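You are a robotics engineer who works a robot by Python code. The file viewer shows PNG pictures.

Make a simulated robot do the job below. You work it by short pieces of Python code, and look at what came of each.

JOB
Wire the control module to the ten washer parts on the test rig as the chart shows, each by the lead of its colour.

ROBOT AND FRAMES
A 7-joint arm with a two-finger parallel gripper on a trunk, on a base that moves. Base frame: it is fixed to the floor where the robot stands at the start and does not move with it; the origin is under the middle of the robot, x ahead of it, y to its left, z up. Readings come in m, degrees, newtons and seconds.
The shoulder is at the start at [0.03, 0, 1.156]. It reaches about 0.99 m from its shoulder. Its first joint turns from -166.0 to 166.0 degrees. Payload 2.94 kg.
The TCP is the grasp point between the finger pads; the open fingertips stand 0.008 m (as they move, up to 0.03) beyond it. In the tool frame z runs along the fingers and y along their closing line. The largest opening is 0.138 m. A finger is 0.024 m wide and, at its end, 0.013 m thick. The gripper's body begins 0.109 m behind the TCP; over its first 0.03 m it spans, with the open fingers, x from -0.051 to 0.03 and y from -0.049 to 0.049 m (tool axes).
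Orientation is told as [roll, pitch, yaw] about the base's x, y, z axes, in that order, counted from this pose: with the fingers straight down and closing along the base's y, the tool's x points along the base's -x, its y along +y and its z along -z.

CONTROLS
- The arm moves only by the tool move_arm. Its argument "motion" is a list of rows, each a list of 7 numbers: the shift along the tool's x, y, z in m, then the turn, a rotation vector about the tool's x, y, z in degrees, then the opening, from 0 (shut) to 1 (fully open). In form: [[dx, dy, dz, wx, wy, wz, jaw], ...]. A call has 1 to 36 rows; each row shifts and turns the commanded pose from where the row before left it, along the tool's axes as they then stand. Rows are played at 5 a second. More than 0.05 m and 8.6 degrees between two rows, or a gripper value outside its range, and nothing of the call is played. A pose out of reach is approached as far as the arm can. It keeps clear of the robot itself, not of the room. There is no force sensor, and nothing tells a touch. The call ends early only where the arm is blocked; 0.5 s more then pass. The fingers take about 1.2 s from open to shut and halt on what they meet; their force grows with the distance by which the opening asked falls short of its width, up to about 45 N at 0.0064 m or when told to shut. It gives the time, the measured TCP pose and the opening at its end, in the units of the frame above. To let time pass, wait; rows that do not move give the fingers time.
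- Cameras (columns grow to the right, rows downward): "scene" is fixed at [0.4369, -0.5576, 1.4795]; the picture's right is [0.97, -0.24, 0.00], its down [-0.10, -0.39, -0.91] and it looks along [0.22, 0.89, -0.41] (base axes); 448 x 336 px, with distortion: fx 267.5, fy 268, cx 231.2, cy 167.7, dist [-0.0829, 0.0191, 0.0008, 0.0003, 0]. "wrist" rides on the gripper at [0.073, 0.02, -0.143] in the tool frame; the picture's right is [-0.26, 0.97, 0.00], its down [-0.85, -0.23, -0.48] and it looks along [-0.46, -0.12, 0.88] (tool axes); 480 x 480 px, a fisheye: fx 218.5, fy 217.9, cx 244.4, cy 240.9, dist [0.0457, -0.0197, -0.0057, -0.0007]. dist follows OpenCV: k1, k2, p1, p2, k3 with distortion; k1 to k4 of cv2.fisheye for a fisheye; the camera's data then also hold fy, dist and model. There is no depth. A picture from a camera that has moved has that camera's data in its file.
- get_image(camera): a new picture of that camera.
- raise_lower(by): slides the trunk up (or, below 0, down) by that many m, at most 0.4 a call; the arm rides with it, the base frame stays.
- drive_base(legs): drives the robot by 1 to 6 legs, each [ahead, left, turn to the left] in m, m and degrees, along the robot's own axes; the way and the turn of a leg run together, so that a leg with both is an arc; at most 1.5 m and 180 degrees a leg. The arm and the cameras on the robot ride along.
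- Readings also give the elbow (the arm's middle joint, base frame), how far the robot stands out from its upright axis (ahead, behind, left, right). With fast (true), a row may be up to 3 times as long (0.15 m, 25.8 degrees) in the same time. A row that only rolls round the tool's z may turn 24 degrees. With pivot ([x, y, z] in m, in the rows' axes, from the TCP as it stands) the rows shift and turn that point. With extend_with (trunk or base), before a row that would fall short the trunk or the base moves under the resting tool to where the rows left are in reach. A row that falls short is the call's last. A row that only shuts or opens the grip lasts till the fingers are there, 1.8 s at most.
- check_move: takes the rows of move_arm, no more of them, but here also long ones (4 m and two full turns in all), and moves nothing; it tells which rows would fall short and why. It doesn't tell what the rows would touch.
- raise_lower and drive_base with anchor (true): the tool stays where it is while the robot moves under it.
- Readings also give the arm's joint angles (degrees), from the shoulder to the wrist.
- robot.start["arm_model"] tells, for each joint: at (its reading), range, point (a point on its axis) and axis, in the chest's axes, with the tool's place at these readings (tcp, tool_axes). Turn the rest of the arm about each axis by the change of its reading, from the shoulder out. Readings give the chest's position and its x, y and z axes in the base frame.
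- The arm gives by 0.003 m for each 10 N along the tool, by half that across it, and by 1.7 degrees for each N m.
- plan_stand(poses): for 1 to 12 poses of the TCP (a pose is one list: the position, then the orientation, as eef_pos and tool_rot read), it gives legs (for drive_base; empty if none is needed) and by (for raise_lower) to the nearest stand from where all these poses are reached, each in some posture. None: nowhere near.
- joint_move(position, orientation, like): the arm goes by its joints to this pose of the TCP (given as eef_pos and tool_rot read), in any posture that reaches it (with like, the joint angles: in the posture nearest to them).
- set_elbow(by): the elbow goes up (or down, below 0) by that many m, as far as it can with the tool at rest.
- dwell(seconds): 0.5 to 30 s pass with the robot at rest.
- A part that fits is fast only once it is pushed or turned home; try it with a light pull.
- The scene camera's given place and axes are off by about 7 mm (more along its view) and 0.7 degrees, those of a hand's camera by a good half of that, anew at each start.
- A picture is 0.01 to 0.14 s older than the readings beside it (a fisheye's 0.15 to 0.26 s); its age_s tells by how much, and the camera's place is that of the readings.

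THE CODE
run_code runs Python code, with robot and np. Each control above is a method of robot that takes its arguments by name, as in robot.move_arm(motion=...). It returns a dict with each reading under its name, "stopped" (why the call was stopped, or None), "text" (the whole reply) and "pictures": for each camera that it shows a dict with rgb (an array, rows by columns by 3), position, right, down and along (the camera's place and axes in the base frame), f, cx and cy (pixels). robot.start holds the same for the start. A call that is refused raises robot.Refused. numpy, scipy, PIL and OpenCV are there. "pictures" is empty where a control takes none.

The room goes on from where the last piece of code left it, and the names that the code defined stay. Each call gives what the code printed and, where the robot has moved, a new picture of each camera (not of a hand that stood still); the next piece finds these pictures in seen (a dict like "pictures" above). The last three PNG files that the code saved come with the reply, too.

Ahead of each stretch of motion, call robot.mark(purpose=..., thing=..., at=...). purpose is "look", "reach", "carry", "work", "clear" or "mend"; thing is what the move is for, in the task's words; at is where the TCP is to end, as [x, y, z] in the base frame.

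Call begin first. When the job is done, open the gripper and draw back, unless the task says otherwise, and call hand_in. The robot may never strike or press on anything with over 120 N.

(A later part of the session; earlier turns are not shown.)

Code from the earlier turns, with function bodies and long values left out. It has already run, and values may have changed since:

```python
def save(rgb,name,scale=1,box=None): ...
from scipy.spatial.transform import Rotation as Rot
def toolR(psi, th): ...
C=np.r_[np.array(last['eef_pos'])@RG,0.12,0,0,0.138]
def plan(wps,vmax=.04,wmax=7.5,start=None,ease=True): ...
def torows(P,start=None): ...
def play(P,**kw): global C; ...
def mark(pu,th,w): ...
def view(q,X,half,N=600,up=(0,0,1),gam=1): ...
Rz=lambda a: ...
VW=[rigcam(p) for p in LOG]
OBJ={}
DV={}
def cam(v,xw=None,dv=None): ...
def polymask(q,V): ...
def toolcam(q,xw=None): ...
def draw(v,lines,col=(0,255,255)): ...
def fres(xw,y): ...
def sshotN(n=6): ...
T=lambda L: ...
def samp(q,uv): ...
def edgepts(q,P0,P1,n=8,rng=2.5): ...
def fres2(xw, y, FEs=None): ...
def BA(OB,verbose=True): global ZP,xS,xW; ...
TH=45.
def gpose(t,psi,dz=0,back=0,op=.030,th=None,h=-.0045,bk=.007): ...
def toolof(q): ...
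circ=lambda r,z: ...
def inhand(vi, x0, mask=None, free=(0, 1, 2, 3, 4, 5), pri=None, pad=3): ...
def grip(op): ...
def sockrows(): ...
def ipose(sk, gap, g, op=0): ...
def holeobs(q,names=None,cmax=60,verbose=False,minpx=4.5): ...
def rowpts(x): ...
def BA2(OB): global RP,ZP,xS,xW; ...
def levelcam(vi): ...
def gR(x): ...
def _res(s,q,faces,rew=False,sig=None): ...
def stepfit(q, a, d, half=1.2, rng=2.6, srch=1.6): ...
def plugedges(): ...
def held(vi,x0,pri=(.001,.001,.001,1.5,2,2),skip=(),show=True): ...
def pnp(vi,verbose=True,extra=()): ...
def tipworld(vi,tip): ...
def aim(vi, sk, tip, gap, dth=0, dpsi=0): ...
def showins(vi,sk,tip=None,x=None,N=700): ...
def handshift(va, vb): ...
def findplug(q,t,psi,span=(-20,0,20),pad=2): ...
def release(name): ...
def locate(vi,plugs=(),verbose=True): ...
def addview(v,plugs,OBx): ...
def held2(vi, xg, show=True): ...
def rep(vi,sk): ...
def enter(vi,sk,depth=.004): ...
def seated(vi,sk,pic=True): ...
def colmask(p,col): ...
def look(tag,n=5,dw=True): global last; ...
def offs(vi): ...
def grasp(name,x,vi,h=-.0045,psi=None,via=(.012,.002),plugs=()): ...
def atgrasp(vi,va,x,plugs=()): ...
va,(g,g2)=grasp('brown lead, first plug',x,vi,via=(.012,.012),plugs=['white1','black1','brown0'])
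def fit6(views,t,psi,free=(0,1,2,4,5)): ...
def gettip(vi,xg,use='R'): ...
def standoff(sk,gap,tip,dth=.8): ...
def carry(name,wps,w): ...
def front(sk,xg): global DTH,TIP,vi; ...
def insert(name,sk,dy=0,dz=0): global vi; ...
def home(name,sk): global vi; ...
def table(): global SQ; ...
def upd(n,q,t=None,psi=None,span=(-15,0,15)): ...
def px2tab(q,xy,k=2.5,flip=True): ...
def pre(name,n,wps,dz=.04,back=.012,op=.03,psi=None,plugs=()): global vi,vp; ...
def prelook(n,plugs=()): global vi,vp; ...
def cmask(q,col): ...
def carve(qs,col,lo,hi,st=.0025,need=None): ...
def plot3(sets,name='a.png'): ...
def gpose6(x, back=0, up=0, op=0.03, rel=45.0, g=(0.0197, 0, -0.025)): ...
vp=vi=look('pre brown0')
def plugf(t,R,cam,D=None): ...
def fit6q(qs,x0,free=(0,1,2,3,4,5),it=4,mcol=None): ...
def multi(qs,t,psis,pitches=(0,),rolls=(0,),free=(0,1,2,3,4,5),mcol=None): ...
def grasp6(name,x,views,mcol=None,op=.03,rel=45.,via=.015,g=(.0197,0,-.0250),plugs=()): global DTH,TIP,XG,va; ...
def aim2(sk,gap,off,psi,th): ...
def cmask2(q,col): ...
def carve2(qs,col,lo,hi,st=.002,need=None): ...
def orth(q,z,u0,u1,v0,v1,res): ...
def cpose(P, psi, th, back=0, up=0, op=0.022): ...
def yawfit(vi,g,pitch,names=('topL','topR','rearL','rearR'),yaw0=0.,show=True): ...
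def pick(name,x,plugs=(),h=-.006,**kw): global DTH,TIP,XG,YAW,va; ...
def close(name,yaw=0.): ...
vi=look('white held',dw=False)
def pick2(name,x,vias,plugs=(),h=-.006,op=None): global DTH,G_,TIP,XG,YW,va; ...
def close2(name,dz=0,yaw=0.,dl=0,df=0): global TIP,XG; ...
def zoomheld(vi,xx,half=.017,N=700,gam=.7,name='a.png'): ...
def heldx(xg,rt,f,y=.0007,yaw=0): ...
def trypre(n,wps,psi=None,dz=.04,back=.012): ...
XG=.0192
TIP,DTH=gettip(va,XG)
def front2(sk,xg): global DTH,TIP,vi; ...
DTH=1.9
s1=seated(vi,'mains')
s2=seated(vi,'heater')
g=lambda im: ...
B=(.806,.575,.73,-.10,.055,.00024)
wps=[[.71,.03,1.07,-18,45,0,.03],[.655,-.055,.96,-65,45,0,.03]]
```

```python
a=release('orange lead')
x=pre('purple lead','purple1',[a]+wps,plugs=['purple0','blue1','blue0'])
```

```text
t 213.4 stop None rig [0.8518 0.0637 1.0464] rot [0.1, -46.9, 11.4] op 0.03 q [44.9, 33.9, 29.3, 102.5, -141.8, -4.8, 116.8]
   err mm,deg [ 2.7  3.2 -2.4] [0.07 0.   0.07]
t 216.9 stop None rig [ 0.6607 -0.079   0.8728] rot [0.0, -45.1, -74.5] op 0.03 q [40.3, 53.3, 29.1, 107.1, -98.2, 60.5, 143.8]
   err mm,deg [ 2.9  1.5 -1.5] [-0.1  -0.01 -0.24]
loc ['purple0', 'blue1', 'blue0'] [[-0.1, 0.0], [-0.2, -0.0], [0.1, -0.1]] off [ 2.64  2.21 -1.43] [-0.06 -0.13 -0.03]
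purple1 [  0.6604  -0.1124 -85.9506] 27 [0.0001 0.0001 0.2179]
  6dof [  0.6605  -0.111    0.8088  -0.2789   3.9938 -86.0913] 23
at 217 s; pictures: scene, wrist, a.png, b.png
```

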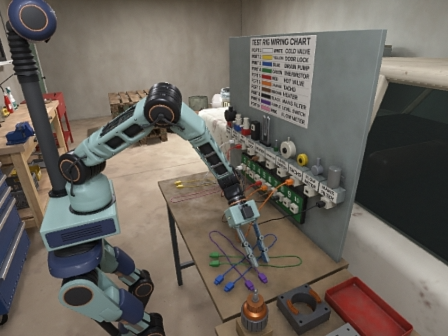

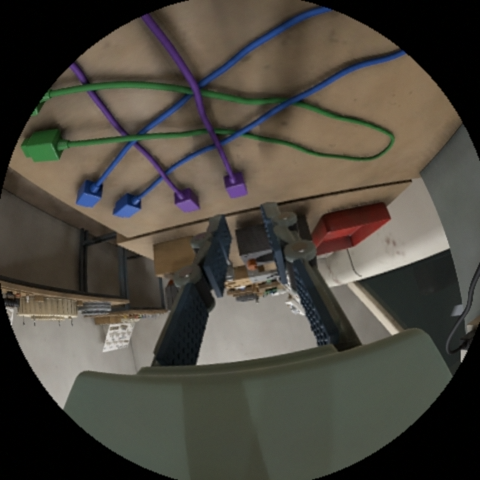

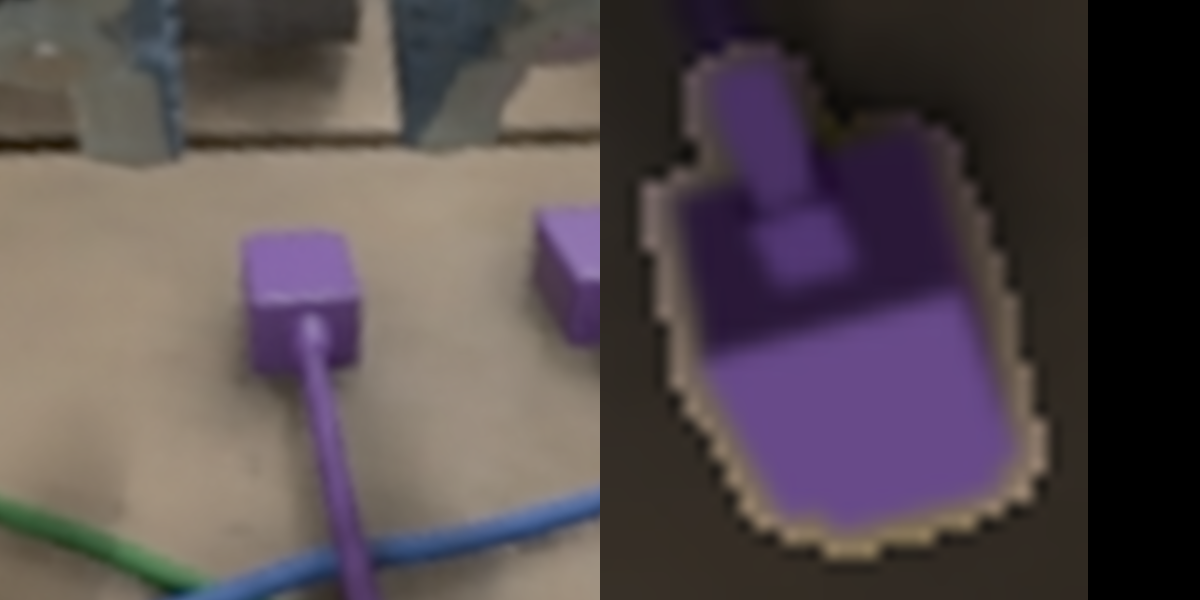

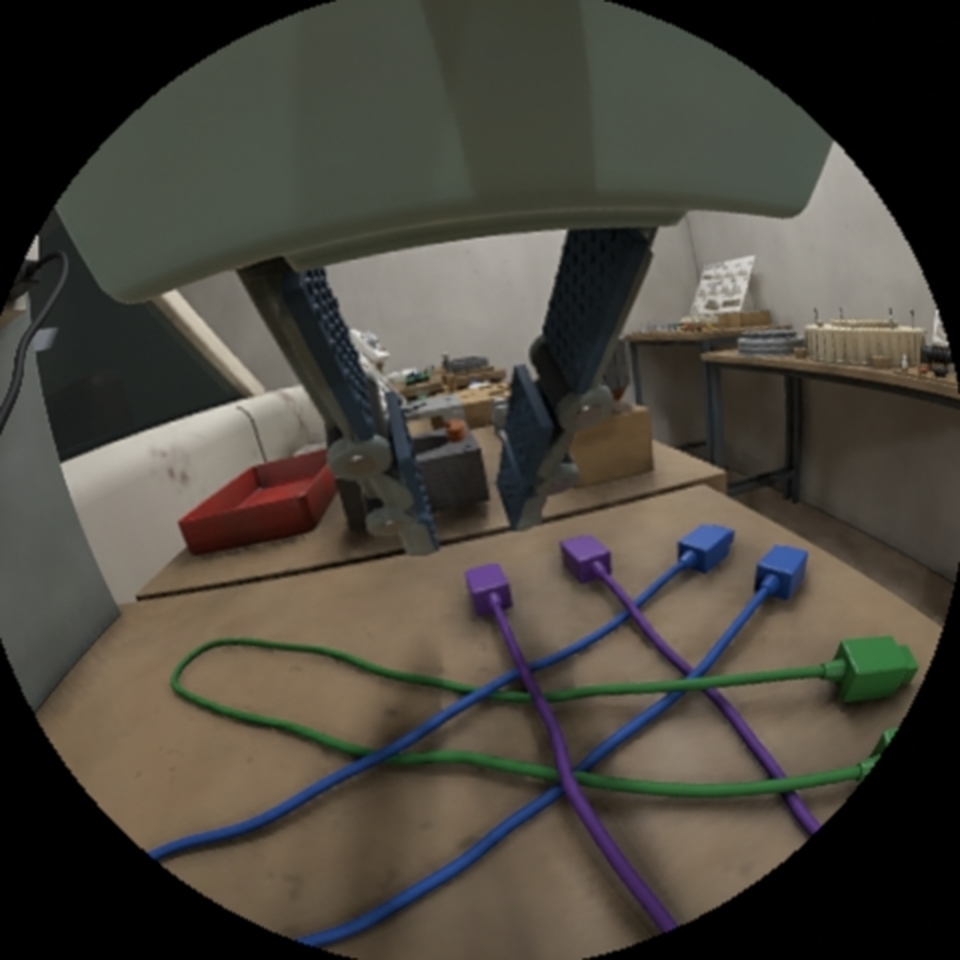

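```python
for n in('green1','blue0','blue1','purple0'):
    o=OBJ[n];x6,c,sd,obs=fit6([vp],o['t'],o['psi'],(0,1,3,4,5));print(n,x6.round(4),round(c))
x=np.array([.6605,-.1113,-86.05])
pick2('purple lead',x,[(.002,0,.012)],plugs=['purple0','blue1','blue0'])
```

```text
green1 [   0.5473    0.0097    0.809     0.3762    6.9491 -204.8241] 39
blue0 [   0.5336   -0.0577    0.8088   -0.7124    4.4707 -153.1825] 41
blue1 [   0.5515   -0.0967    0.8085   -1.4167    1.223  -154.607 ] 46
purple0 [  0.6086  -0.1174   0.8087   1.9745   2.5073 -86.6756] 29
t 218.7 stop None rig [ 0.659  -0.0945  0.8358] rot [0.0, -45.2, -74.4] op 0.0296 q [40.6, 58.2, 27.2, 104.7, -102.6, 59.5, 146.2]
   err mm,deg [ 2.5 -0.7  1.9] [-0.2  -0.01  0.25]
loc ['purple0', 'blue1', 'blue0'] [[0.3, 0.0], [-0.3, -0.0], [-0.1, -0.5]] off [2.68 0.37 0.96] [-0.13 -0.05  0.42]
in jaws: on bench [ 19.4  -0.7 -26.1] from pre [ 17.8  -0.1 -26.1] tri [ 16.4  -0.1 -24.8] yaw 0.2 c 38
rearTop -0.25 (snr 24) bottom -0.30 (2) front/nose -1.40 (17) frontR -1.15 (19); nose-front 0.49
   pitch 2.2 tip [ 39.73   0.7  -26.9 ]
   y -0.32 yaw 0.4 sd 0.6 [('topL', 0.7), ('topL', -0.8), ('topL', -0.7), ('topR', 0.1), ('topR', 0.1), ('topR', 0.2), ('topR', 0.0), ('rearL', -0.4), ('rearL', -1.0), ('rearR', 0.5), ('rearR', -0.1), ('rearR', -0.0)]
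at 219 s; pictures: scene, wrist, a.png, b.png
```

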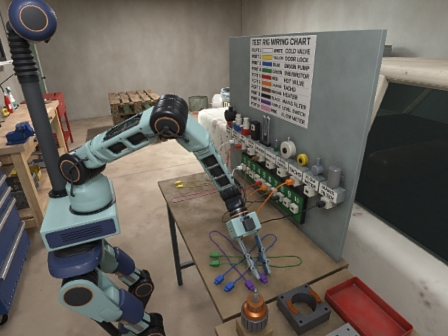

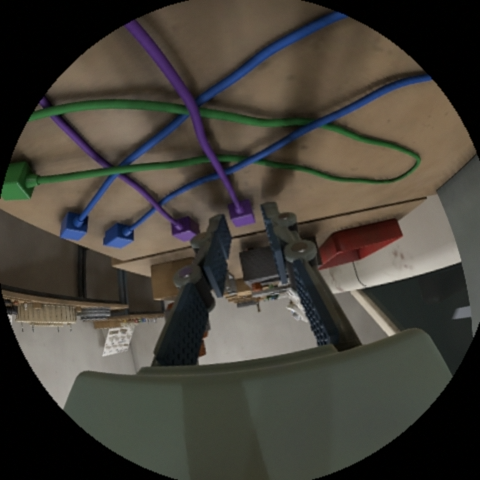

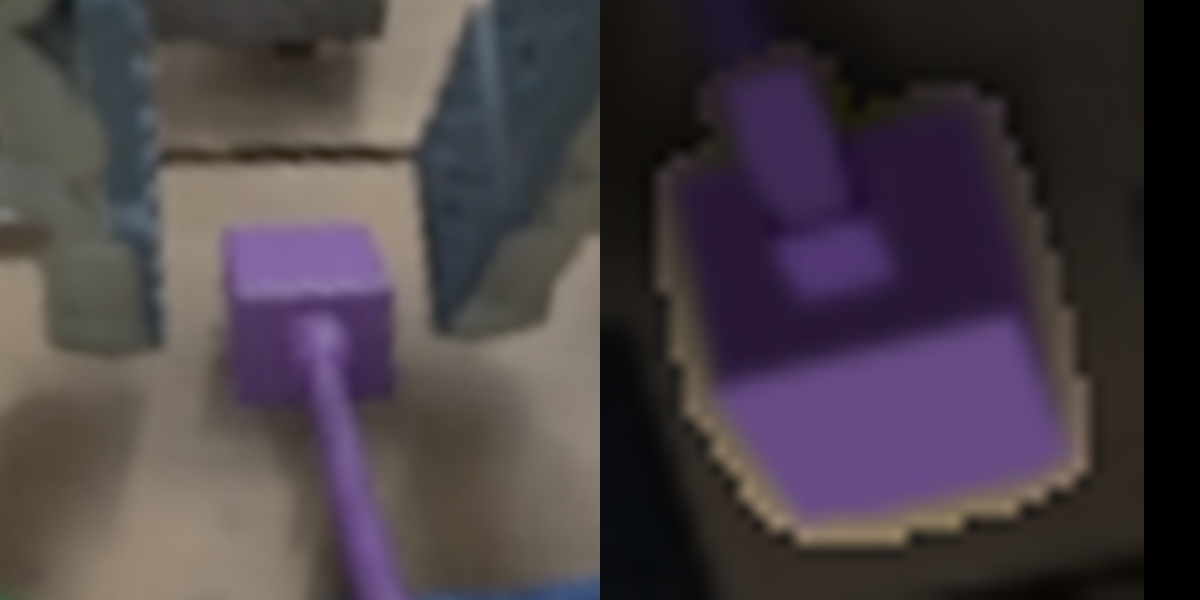

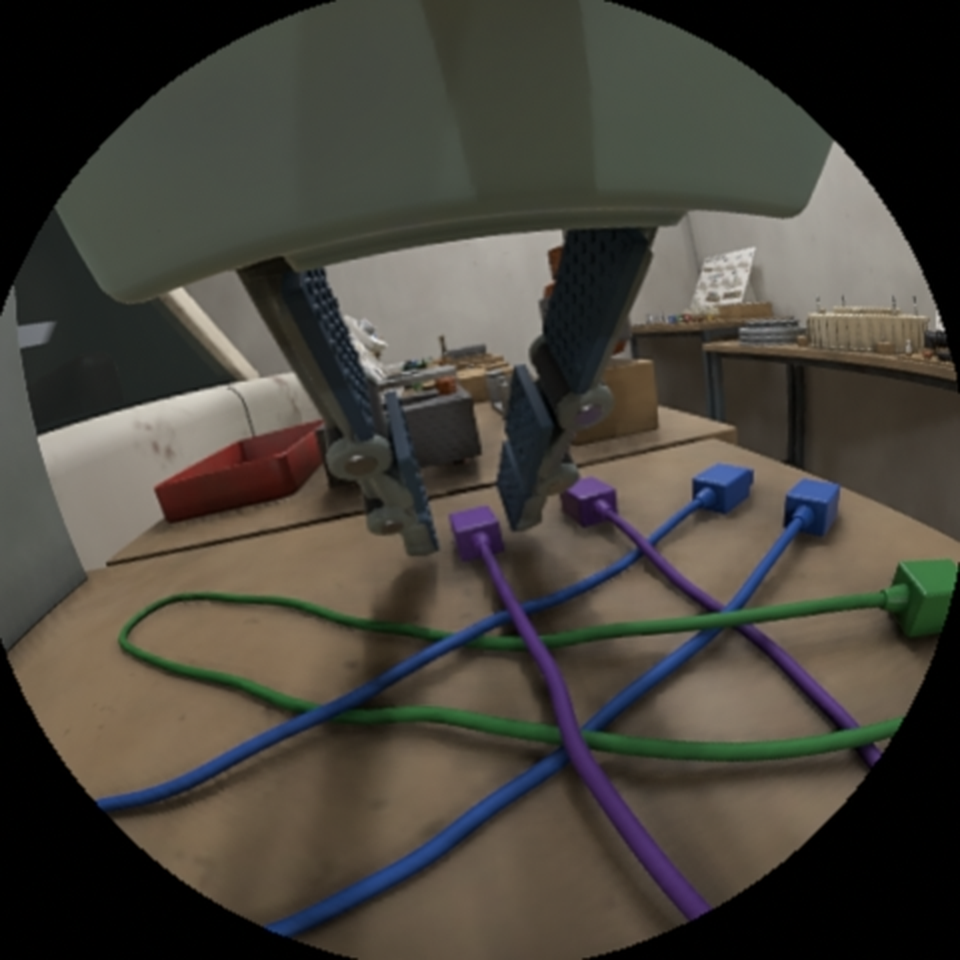

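```python
close2('purple lead',dz=-.0022,dl=-.0008)
w=standoff('P9',.009,TIP,DTH+.7)
r=carry('purple lead',[[.655,-.088,.885,-82,45,0,0],[.62,0,.98,-45,45,0,0],[.65,.125,1.0,-8,46,0,0],[.75,.135,.965,0,47.5,0,0]],w)
front2('P9',XG)
```

```text
t 220.0 stop None rig [ 0.6576 -0.0944  0.8322] rot [0.1, -45.1, -74.8] op 0.0184 q [40.4, 58.7, 27.0, 104.3, -102.4, 59.7, 146.5]
   err mm,deg [ 1.9 -0.6  0.5] [-0.09 -0.08 -0.08]
opening 0.0184
t 224.7 stop None rig [0.8424 0.104  0.9318] rot [-0.3, -47.9, 11.9] op 0.0184 q [56.4, 55.5, 49.8, 109.0, -144.2, 20.2, 102.8]
   err mm,deg [1.7 1.4 2.1] [-0.2  -0.02  0.28]
pnp ['P4', 'therm'] rms 0.01 off [2.4  0.69 1.98] [-0.22 -0.15  0.04]
rearTop 3.20 (snr 13) bottom 3.60 (6) front/nose 2.05 (25) frontR 1.60 (24); nose-front 0.49
   pitch 3.9 tip [ 39.73   0.7  -24.43]
   TIP [-7.56  0.34  2.67]
   before [ 39.73   0.7  -24.7 ] 2.2
at 225 s; pictures: scene, wrist, a.png, b.png, c.png
```

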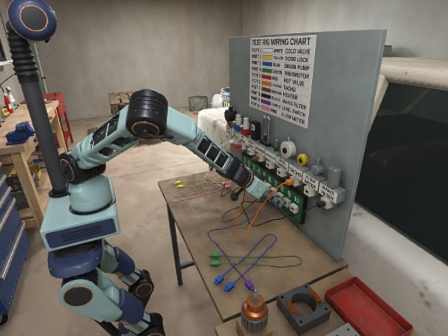

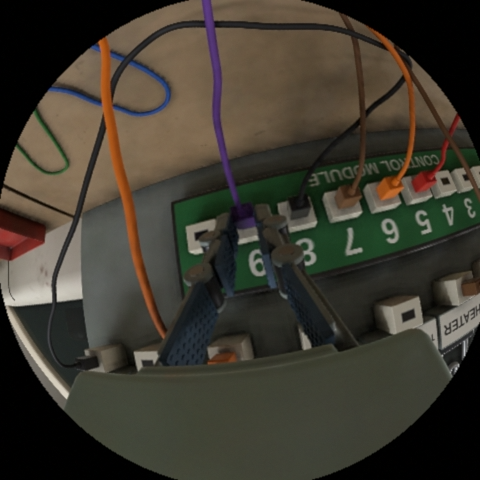

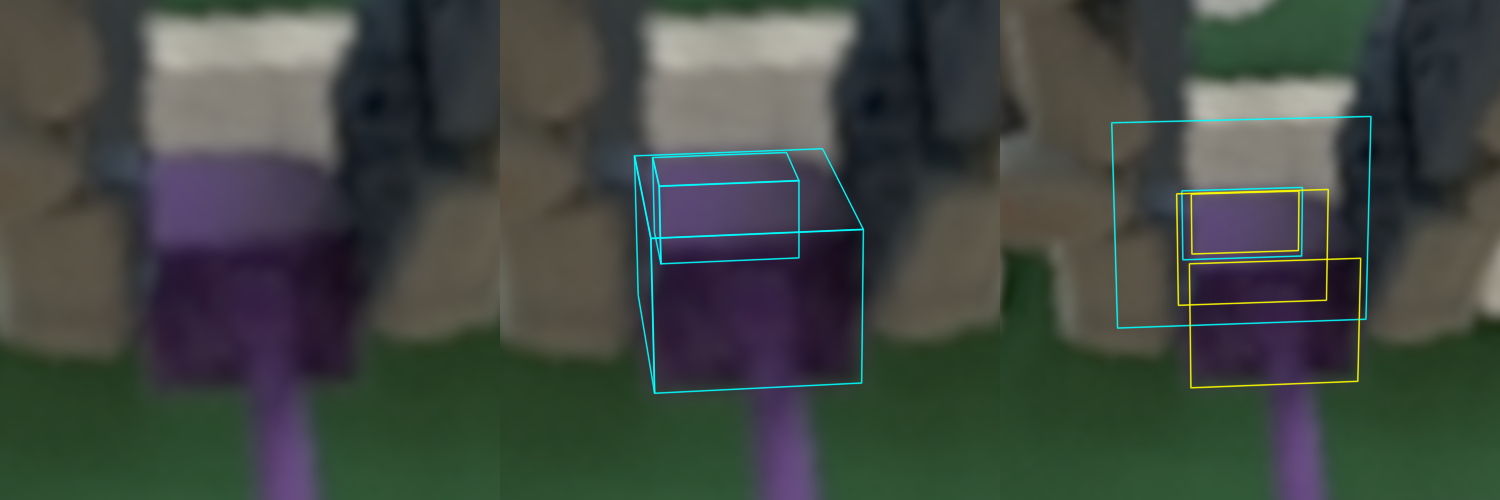

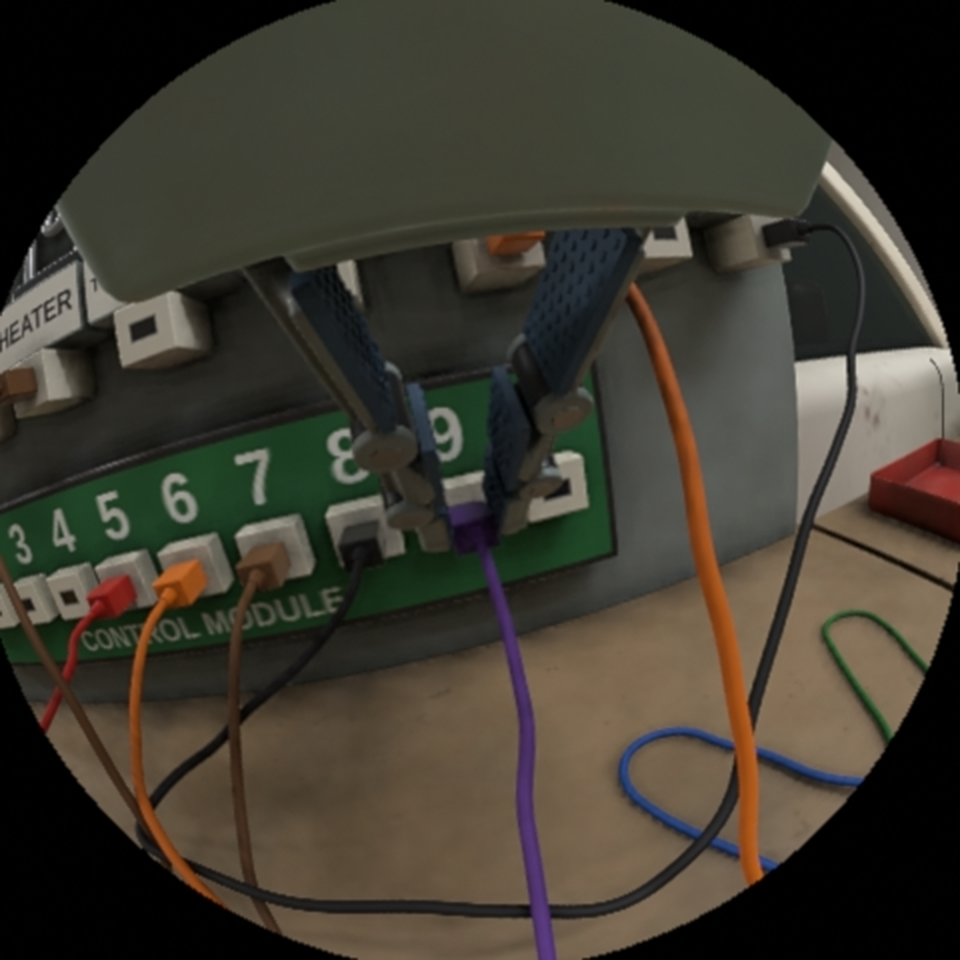

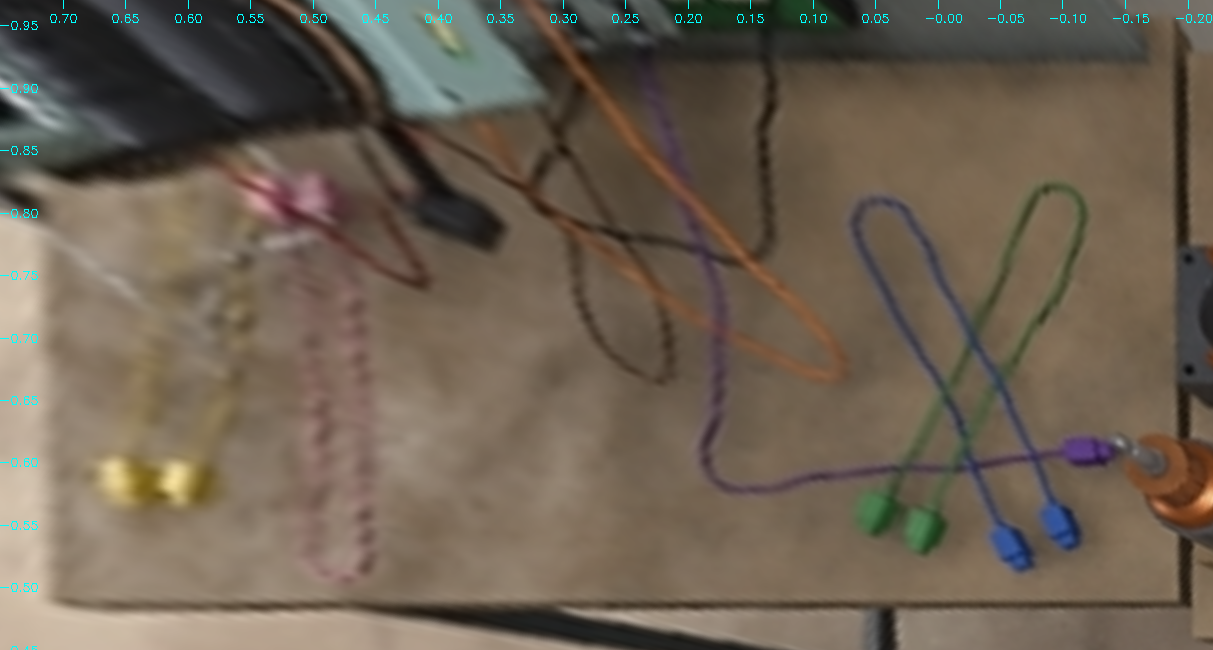

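```python
TIP=np.array([.0397,.0008,-.0242]);DTH=3.3
ok=insert('purple lead','P9')
```

```text
t 226.5 stop None rig [0.8539 0.1049 0.928 ] rot [0.0, -48.4, 11.7] op 0.0184 q [55.3, 57.1, 49.5, 106.6, -144.1, 19.9, 102.1]
   err mm,deg [-1.8  2.6  1.5] [ 0.  -0.1  0.3]
pnp ['P3', 'P4', 'therm'] rms 0.02 off [-1.1   1.19  2.4 ] [-0.03 -0.24  0.16]
   TIP [4.03 0.65 0.48]
t 227.7 stop None rig [0.8603 0.1043 0.9293] rot [0.2, -47.8, 11.5] op 0.0184 q [53.3, 56.4, 47.7, 104.9, -141.6, 18.2, 101.2]
   err mm,deg [-7.   2.1  2.8] [0.13 0.5  0.25]
pnp ['P3', 'P4'] rms 0.04 off [-8.63 -0.09  3.25] [-0.01  0.43  0.09]
   TIP [ 7.92 -0.67  0.85]
t 229.1 stop None rig [0.86   0.1044 0.9289] rot [-0.2, -48.6, 11.9] op 0.0184 q [55.0, 57.3, 49.5, 106.0, -143.6, 19.9, 101.5]
   err mm,deg [4.5 2.1 2.4] [-0.13 -0.3   0.35]
pnp ['P3', 'P4'] rms 0.03 off [3.61 0.54 2.32] [-0.2  -0.31  0.18]
   TIP [ 8.61 -0.04  0.44]
rearTop 3.25 (snr 13) bottom 3.95 (5) front/nose 1.65 (10) frontR 1.65 (15); nose-front 0.49
CHECK
at 230 s; pictures: scene, wrist, a.png
```

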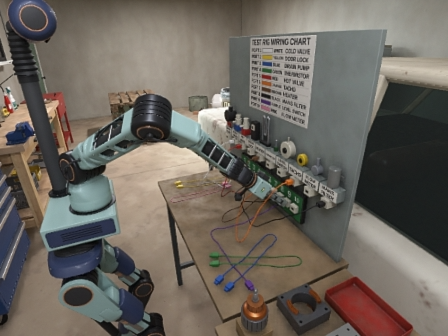

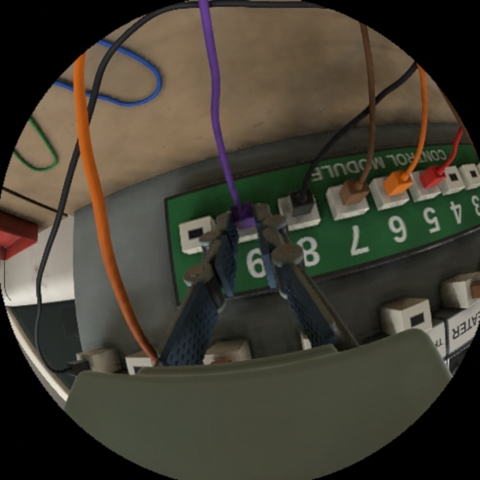

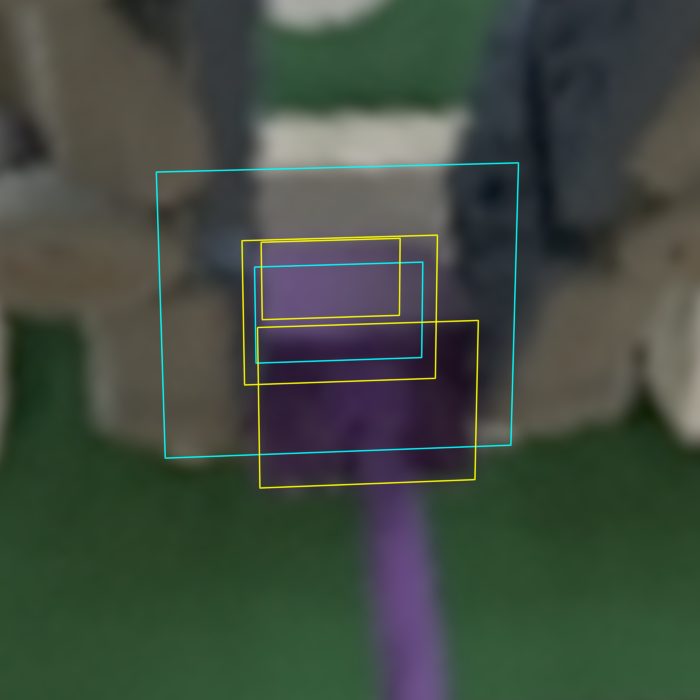

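```python
o=OBJ['green0'];x6,c,sd,obs=multi([cam(45),cam(53),cam(2),SQ],o['t']+[0,0,.001],(152,),pitches=(4,));print(sd)
o['psi']=152.;OBJ['green1']['psi']=150.
wps=[[.72,.13,1.0,10,45,0,.03],[.63,.10,1.0,70,45,0,.03],[.59,.05,.94,128,43,0,.03]];trypre('green0',wps)
```

```text
[  0.5707   0.0418   0.7956 -42.9593  25.0331 158.6224] 167.6
[0.0001 0.0003 0.0004 1.0608 0.5237 0.4862]
26
every row is in reach
at 230 s; pictures: scene, wrist
```

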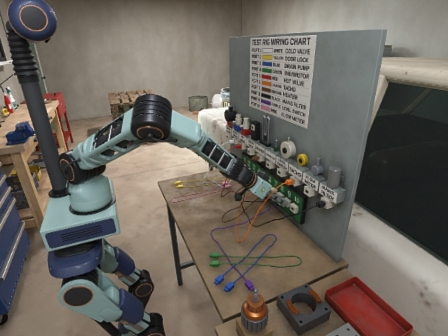

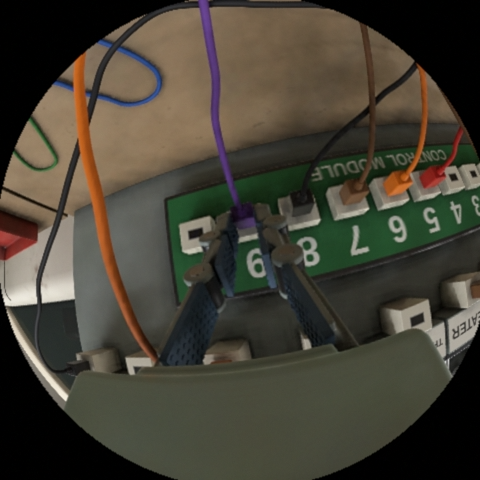

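```python
def pre2(name,n,wps,dz=.04,back=.012,op=.03,th=45,plugs=()):
    global vi,vp
    o=OBJ[n];w=gpose(o['t'],o['psi'],dz,back,op=op,th=th);P=plan(list(wps)+[w])
    mark('reach',name,w);play(P);return prelook(n,plugs)
a=release('purple lead')
x=pre2('green lead','green0',[a]+wps,th=42,plugs=['green1','blue0','orange0'][:2])
```

```text
t 230.1 stop None rig [0.861  0.1035 0.926 ] rot [0.1, -48.2, 11.6] op 0.0297 q [54.5, 57.4, 49.0, 105.5, -143.0, 19.3, 101.2]
   err mm,deg [ 3.6  1.2 -0.5] [0.07 0.1  0.27]
t 235.5 stop None rig [0.5917 0.0363 0.8735] rot [0.3, -42.1, 163.6] op 0.0297 q [17.4, 66.8, -20.6, 65.3, -165.0, -93.2, -10.6]
   err mm,deg [ 3.   1.4 -1. ] [-0.15  0.19  0.4 ]
loc ['green1', 'blue0'] [[0.4, -0.4], [-0.3, 0.0]] off [ 2.56  2.25 -1.91] [-0.18  0.11  0.37]
green0 [  0.5621   0.0468 152.3205] 18 [0.0001 0.0001 0.2047]
  6dof [  0.5629   0.0464   0.8088  -1.0603   2.7465 151.9021] 16
at 236 s; pictures: scene, wrist, a.png, b.png
```

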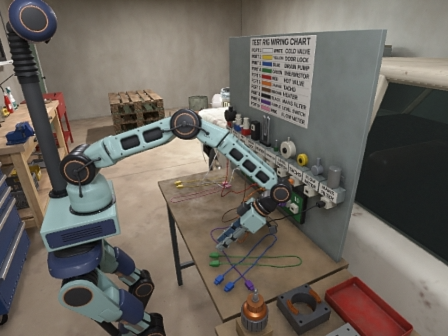

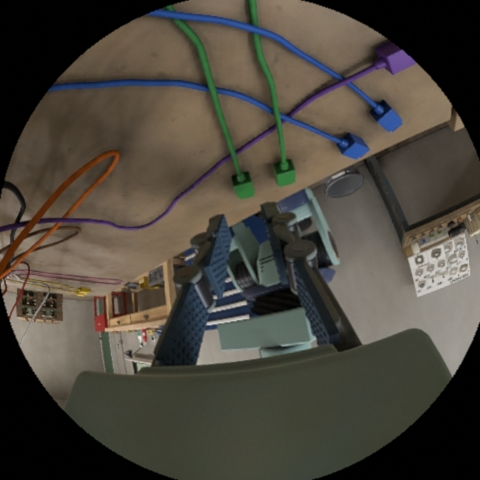

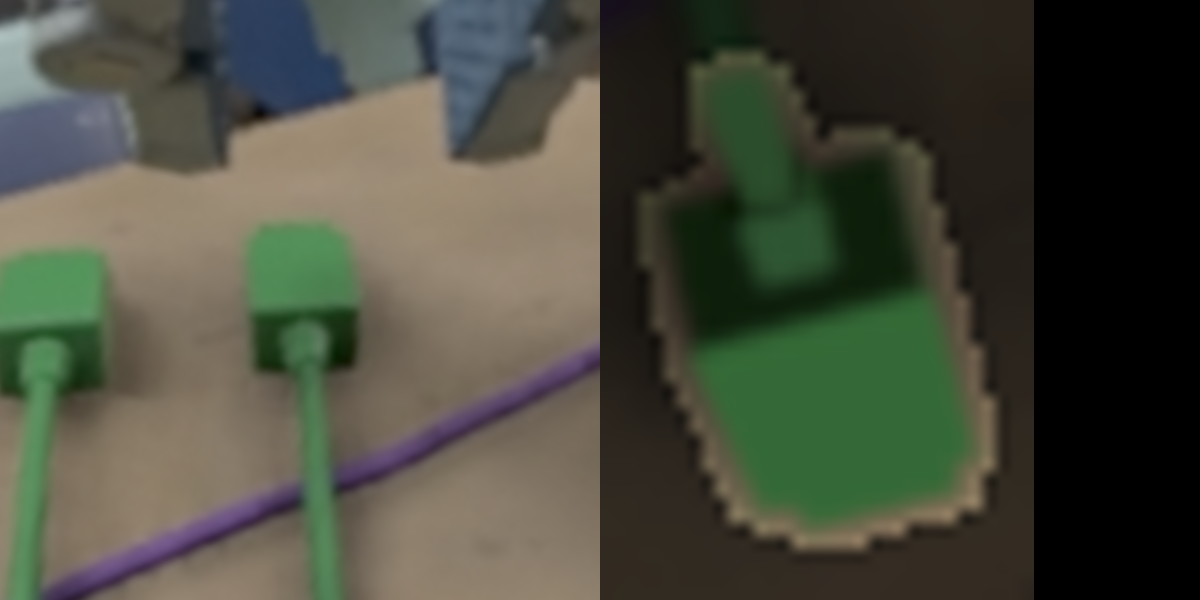

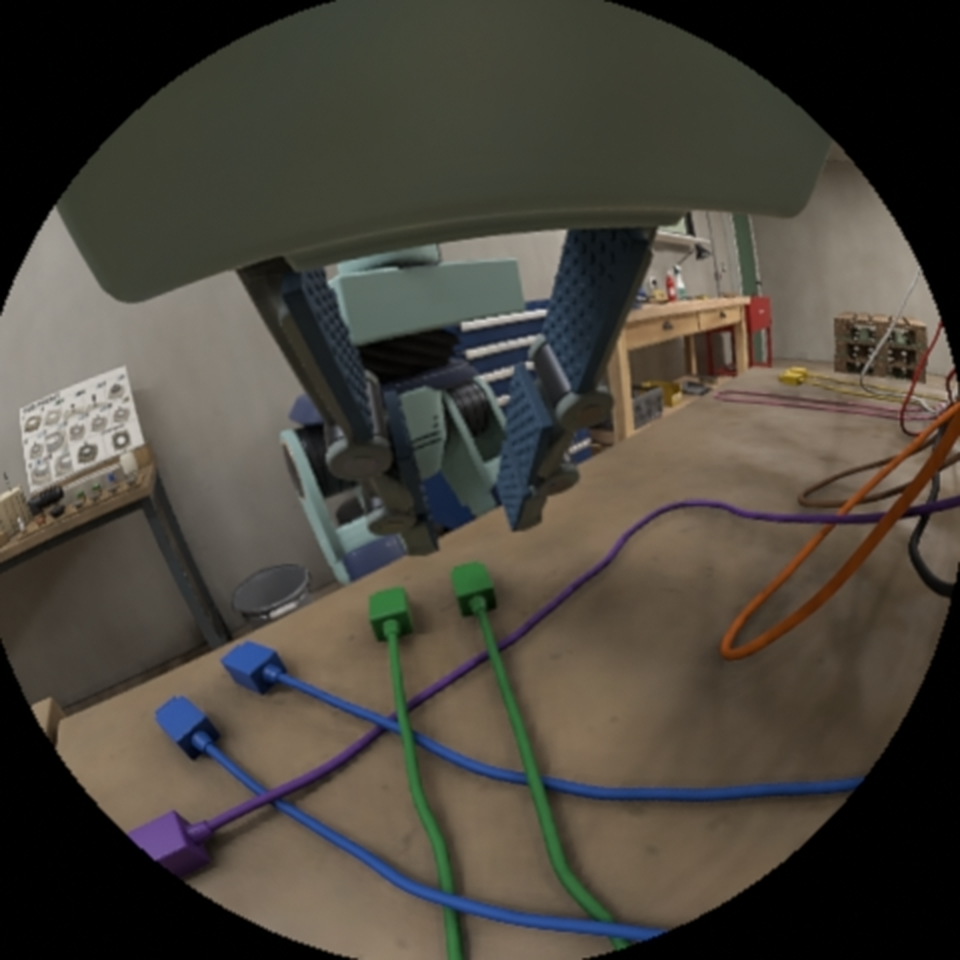

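```python
def pick6(name,x,vias=((.002,0,.012),),mcol=None,op=.03,rel=45.,g=(.0197,0,-.0240),plugs=(),dry=False):
    global va,XG,TIP,DTH
    off=offs(vp);off[2]=.0006;x=np.array(x,float);x[5]+=360*np.round((C[3]-x[5])/360);xs=x.copy();xs[:3]-=off
    w=gpose6(xs,op=op,rel=rel,g=g);R=Rz(x[5]);W=[]
    for b,l,u in vias: a=w.copy();a[:3]+=R@[-b,l,u];W.append(a)
    P=plan(W+[w],vmax=.02);r=robot.check_move(motion=torows(P))
    if 'every row' not in r['text'] or dry: print(w.round(4),r['text']);return
    mark('reach',name,w);play(P)
    va=look('at '+name)
    try: locate(va,plugs)
    except Exception as e: print('no loc');DV.pop(va,None)
    p,R=toolof(cam(va));Q=toolR(0,TH)@R.T;g1=Q@(x[:3]-p)
    x2,c,sd,obs=fit6q([cam(va)],x,(0,1,3,4,5),mcol=mcol)
    g=Q@(x2[:3]-p);e=Rot.from_matrix(Q@gR(x2)).as_euler('xyz',degrees=True);print('plug',x2.round(4),round(c),'in jaws',(g*1e3).round(1),'from pre',(g1*1e3).round(1),'rpy',e.round(1))
    XG=.5*(g[0]+g1[0]);TIP,DTH=gettip(va,XG)
    save(np.hstack([view(levelcam(va),[.0197,0,-.0252],.035,600,gam=.7)['rgb'],obs[0].pic(600)[:,600:]]),'a.png');save(VW[va]['rgb'][::-1,::-1],'b.png',2);return g,e
o=OBJ['green1'];x6,c,sd,obs=fit6([vp],o['t'],o['psi'],(0,1,3,4,5));print(x6.round(4),c)
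pick6('green lead',[.5629,.0464,.8092,0,2.7,152.0],plugs=['green1','blue0','blue1'])
```

```text
[  0.5477   0.0088   0.809   -0.9367   6.6991 153.6755] 16.836549511445817
t 237.3 stop None rig [0.5809 0.0376 0.8338] rot [0.3, -42.2, 163.5] op 0.0299 q [11.6, 72.5, -32.1, 66.9, -154.5, -91.2, -17.2]
   err mm,deg [4.2 2.2 0.3] [-0.24  0.02  0.3 ]
loc ['green1', 'blue0', 'blue1'] [[0.3, -0.6], [-0.0, -0.2], [-0.3, 0.4]] off [ 2.72  3.81 -1.01] [-0.28  0.04  0.2 ]
plug [  0.564    0.0457   0.8092  -0.0511   2.3984 150.095 ] 20 in jaws [ 17.8   1.4 -22.5] from pre [ 19.1   1.3 -22.4] rpy [-0.2 -0.4 -2.1]
rearTop 2.60 (snr 30) bottom 3.85 (11) front/nose 3.25 (22) frontR 3.00 (24); nose-front 0.49
   pitch -1.0 tip [ 39.56   0.7  -22.24]
at 238 s; pictures: scene, wrist, a.png, b.png
```

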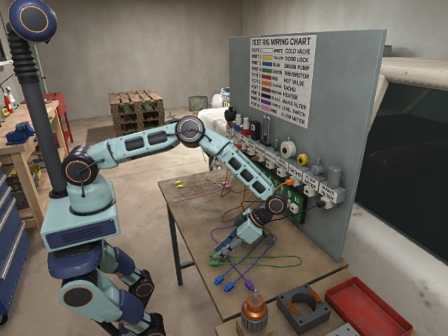

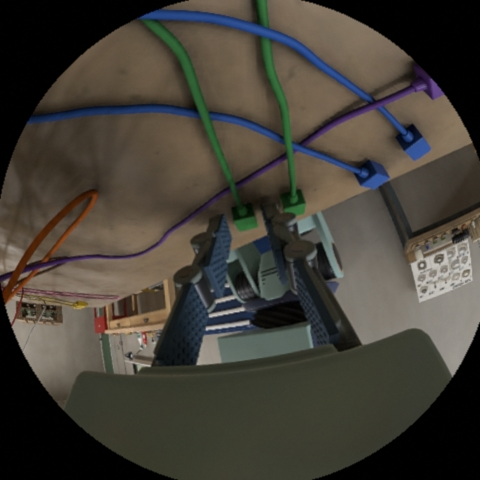

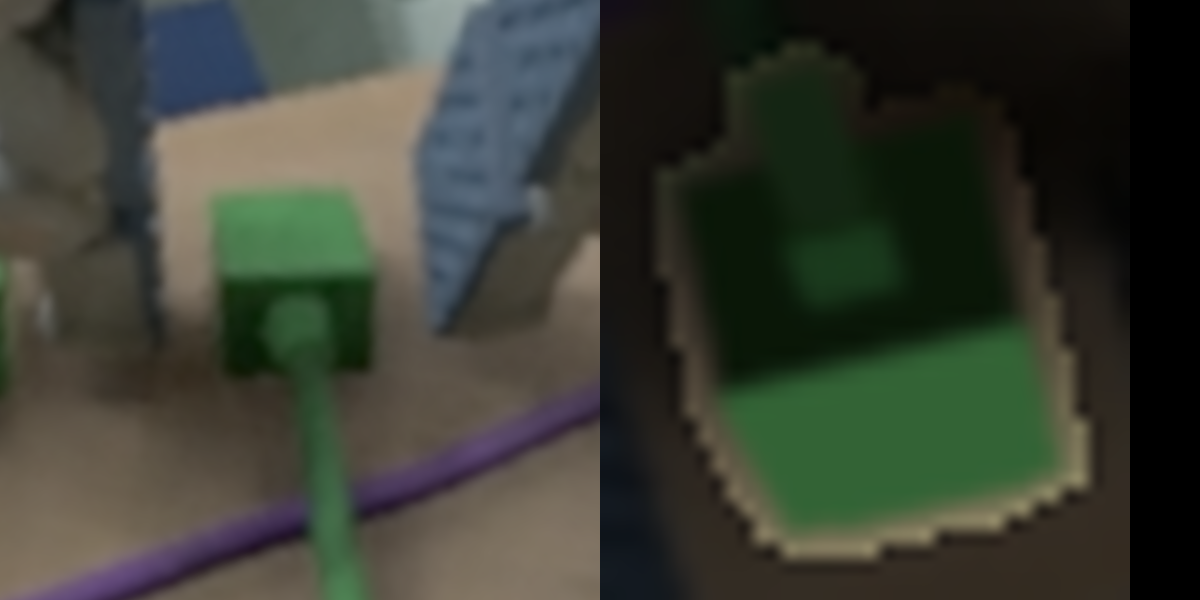

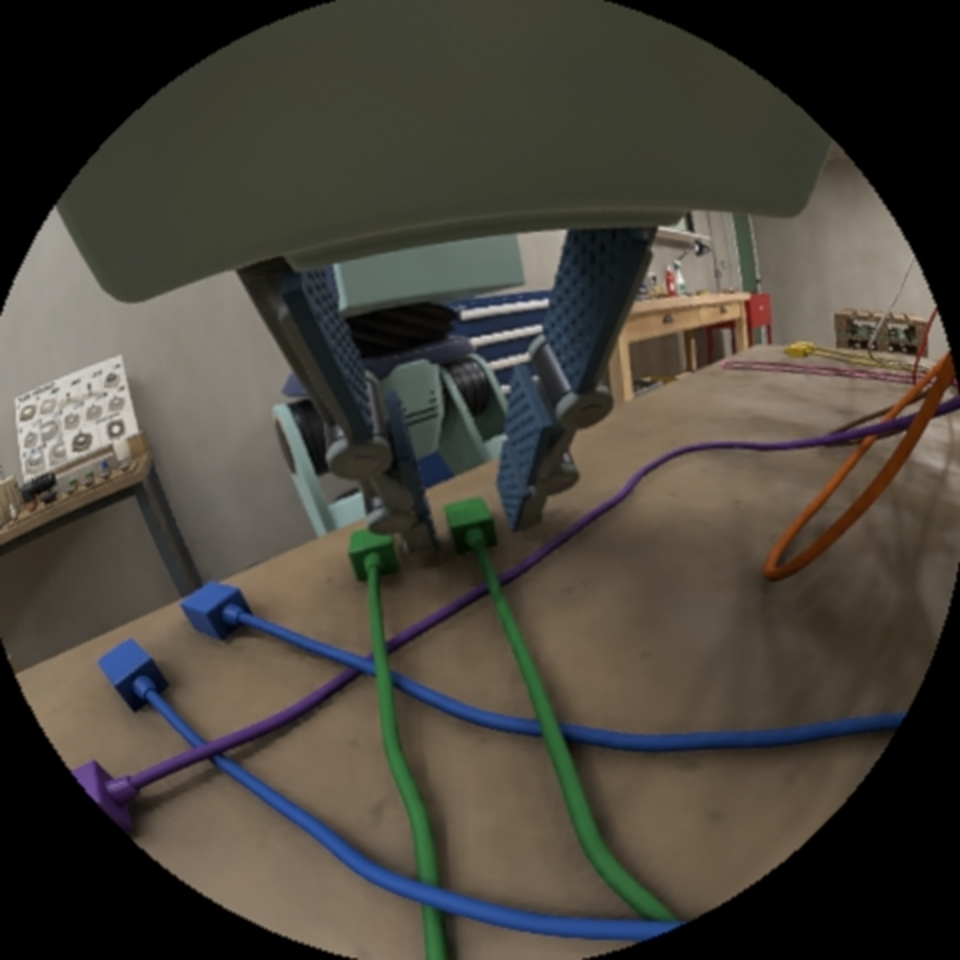

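```python
close2('green lead',yaw=-1.1,dl=.0005)
w=standoff('therm',.009,TIP,DTH+1)
wps=[[.562,.055,.856,146,43,0,0],[.53,.17,.885,105,44,0,0],[.57,.25,.96,50,45,0,0],[.70,.24,1.04,8,45,0,0]]
r=carry('green lead',wps,w)
front2('therm',XG)
```

```text
t 238.6 stop None rig [0.58   0.0371 0.8334] rot [0.3, -42.1, 162.4] op 0.0179 q [11.1, 73.3, -34.0, 66.8, -152.5, -91.7, -17.7]
   err mm,deg [ 3.7  2.4 -0.1] [-0.29 -0.07  0.3 ]
opening 0.0179
t 244.3 stop None rig [0.8343 0.2298 1.0485] rot [0.0, -44.7, 11.6] op 0.0179 q [-19.0, 26.3, -26.3, 112.2, -81.0, -11.7, 85.4]
   err mm,deg [ 2.9  0.9 -0.9] [-0.    0.33  0.2 ]
pnp ['P2', 'P3', 'P4', 'P10', 'door', 'level'] rms 0.03 off [ 2.48  1.12 -0.51] [-0.04  0.08  0.02]
rearTop 3.95 (snr 14) bottom 5.45 (7) front/nose 3.75 (15) frontR 3.40 (9); nose-front 0.49
   pitch 1.3 tip [ 39.56   0.7  -22.22]
   TIP [-7.55  0.82 -0.25]
   before [ 39.56   0.7  -22.24] -1.0
at 245 s; pictures: scene, wrist, a.png, b.png, c.png
```

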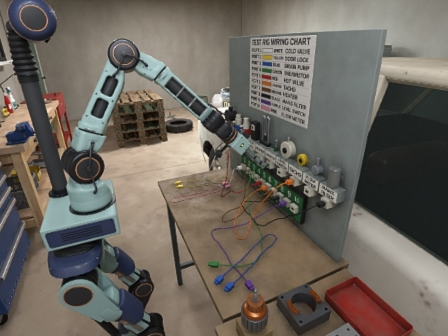

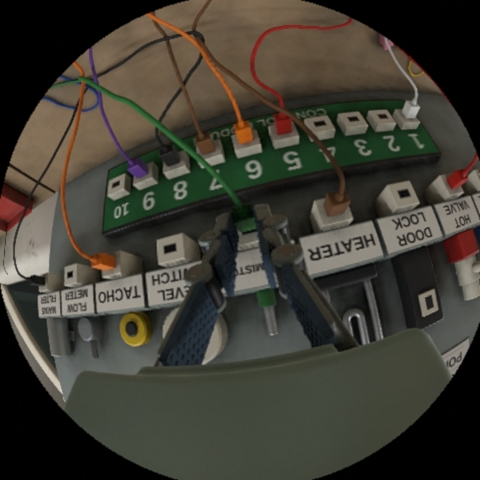

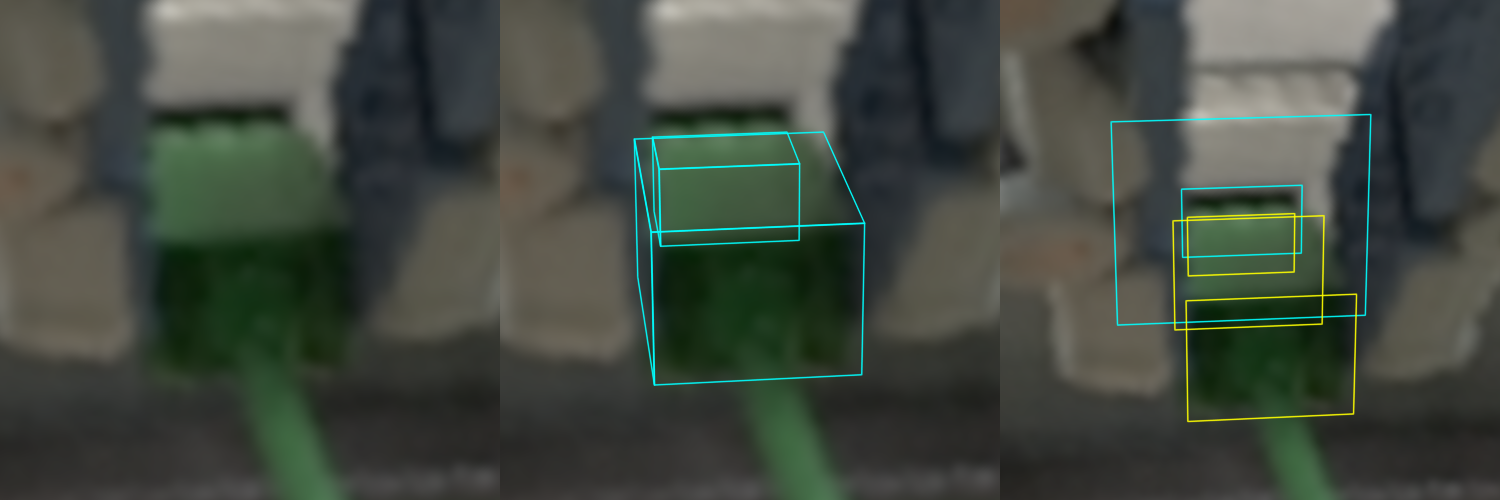

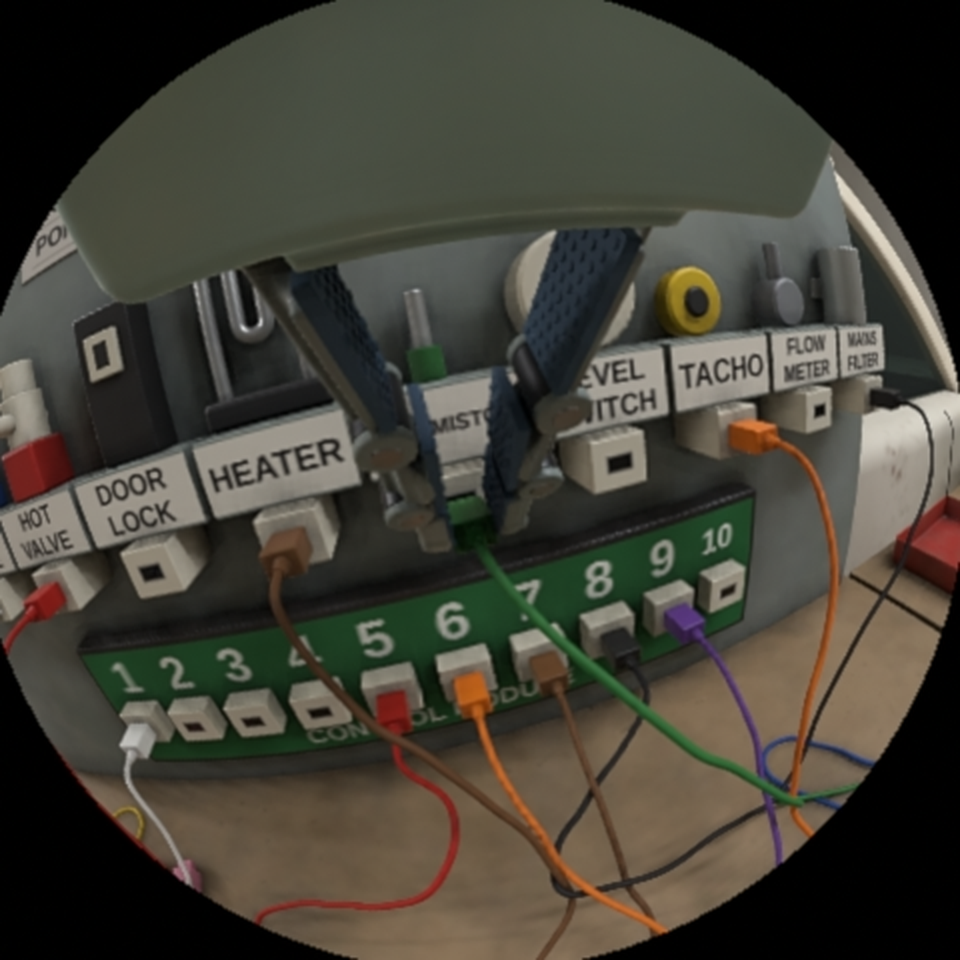

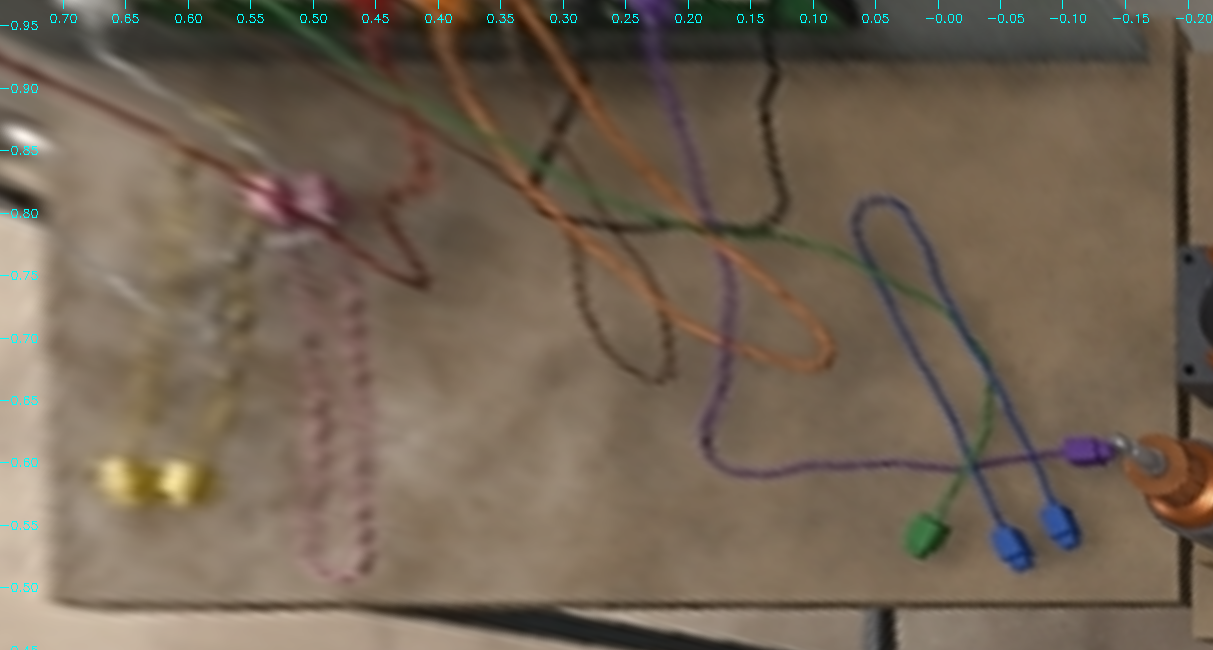

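```python
xx=heldx(XG,.0039,.0037);print(xx)
save(zoomheld(vi,xx,N=900,gam=.55),'a.png')
I=VW[vi]['f32'];save(np.clip(255*(I[195:240,222:268]/255)**.55,0,255)[::-1,::-1].repeat(18,0).repeat(18,1),'b.png')
s1=seated(vi,'heater');s2=seated(vi,'tacho');s3=seated(vi,'P9');s4=seated(vi,'P1');save(np.vstack([np.hstack([s1,s2]),np.hstack([s3,s4])]),'c.png')
```

```text
[ 0.0185  0.0007 -0.0216  0.      0.4856  0.    ]
seat heater gap mm [1.] +- [0.1] 19
seat tacho gap mm [0.7] +- [0.2] 87
seat P9 gap mm [1.6] +- [0.1] 42
seat P1 gap mm [2.1] +- [0.2] 133
at 245 s; pictures: a.png, b.png, c.png
```

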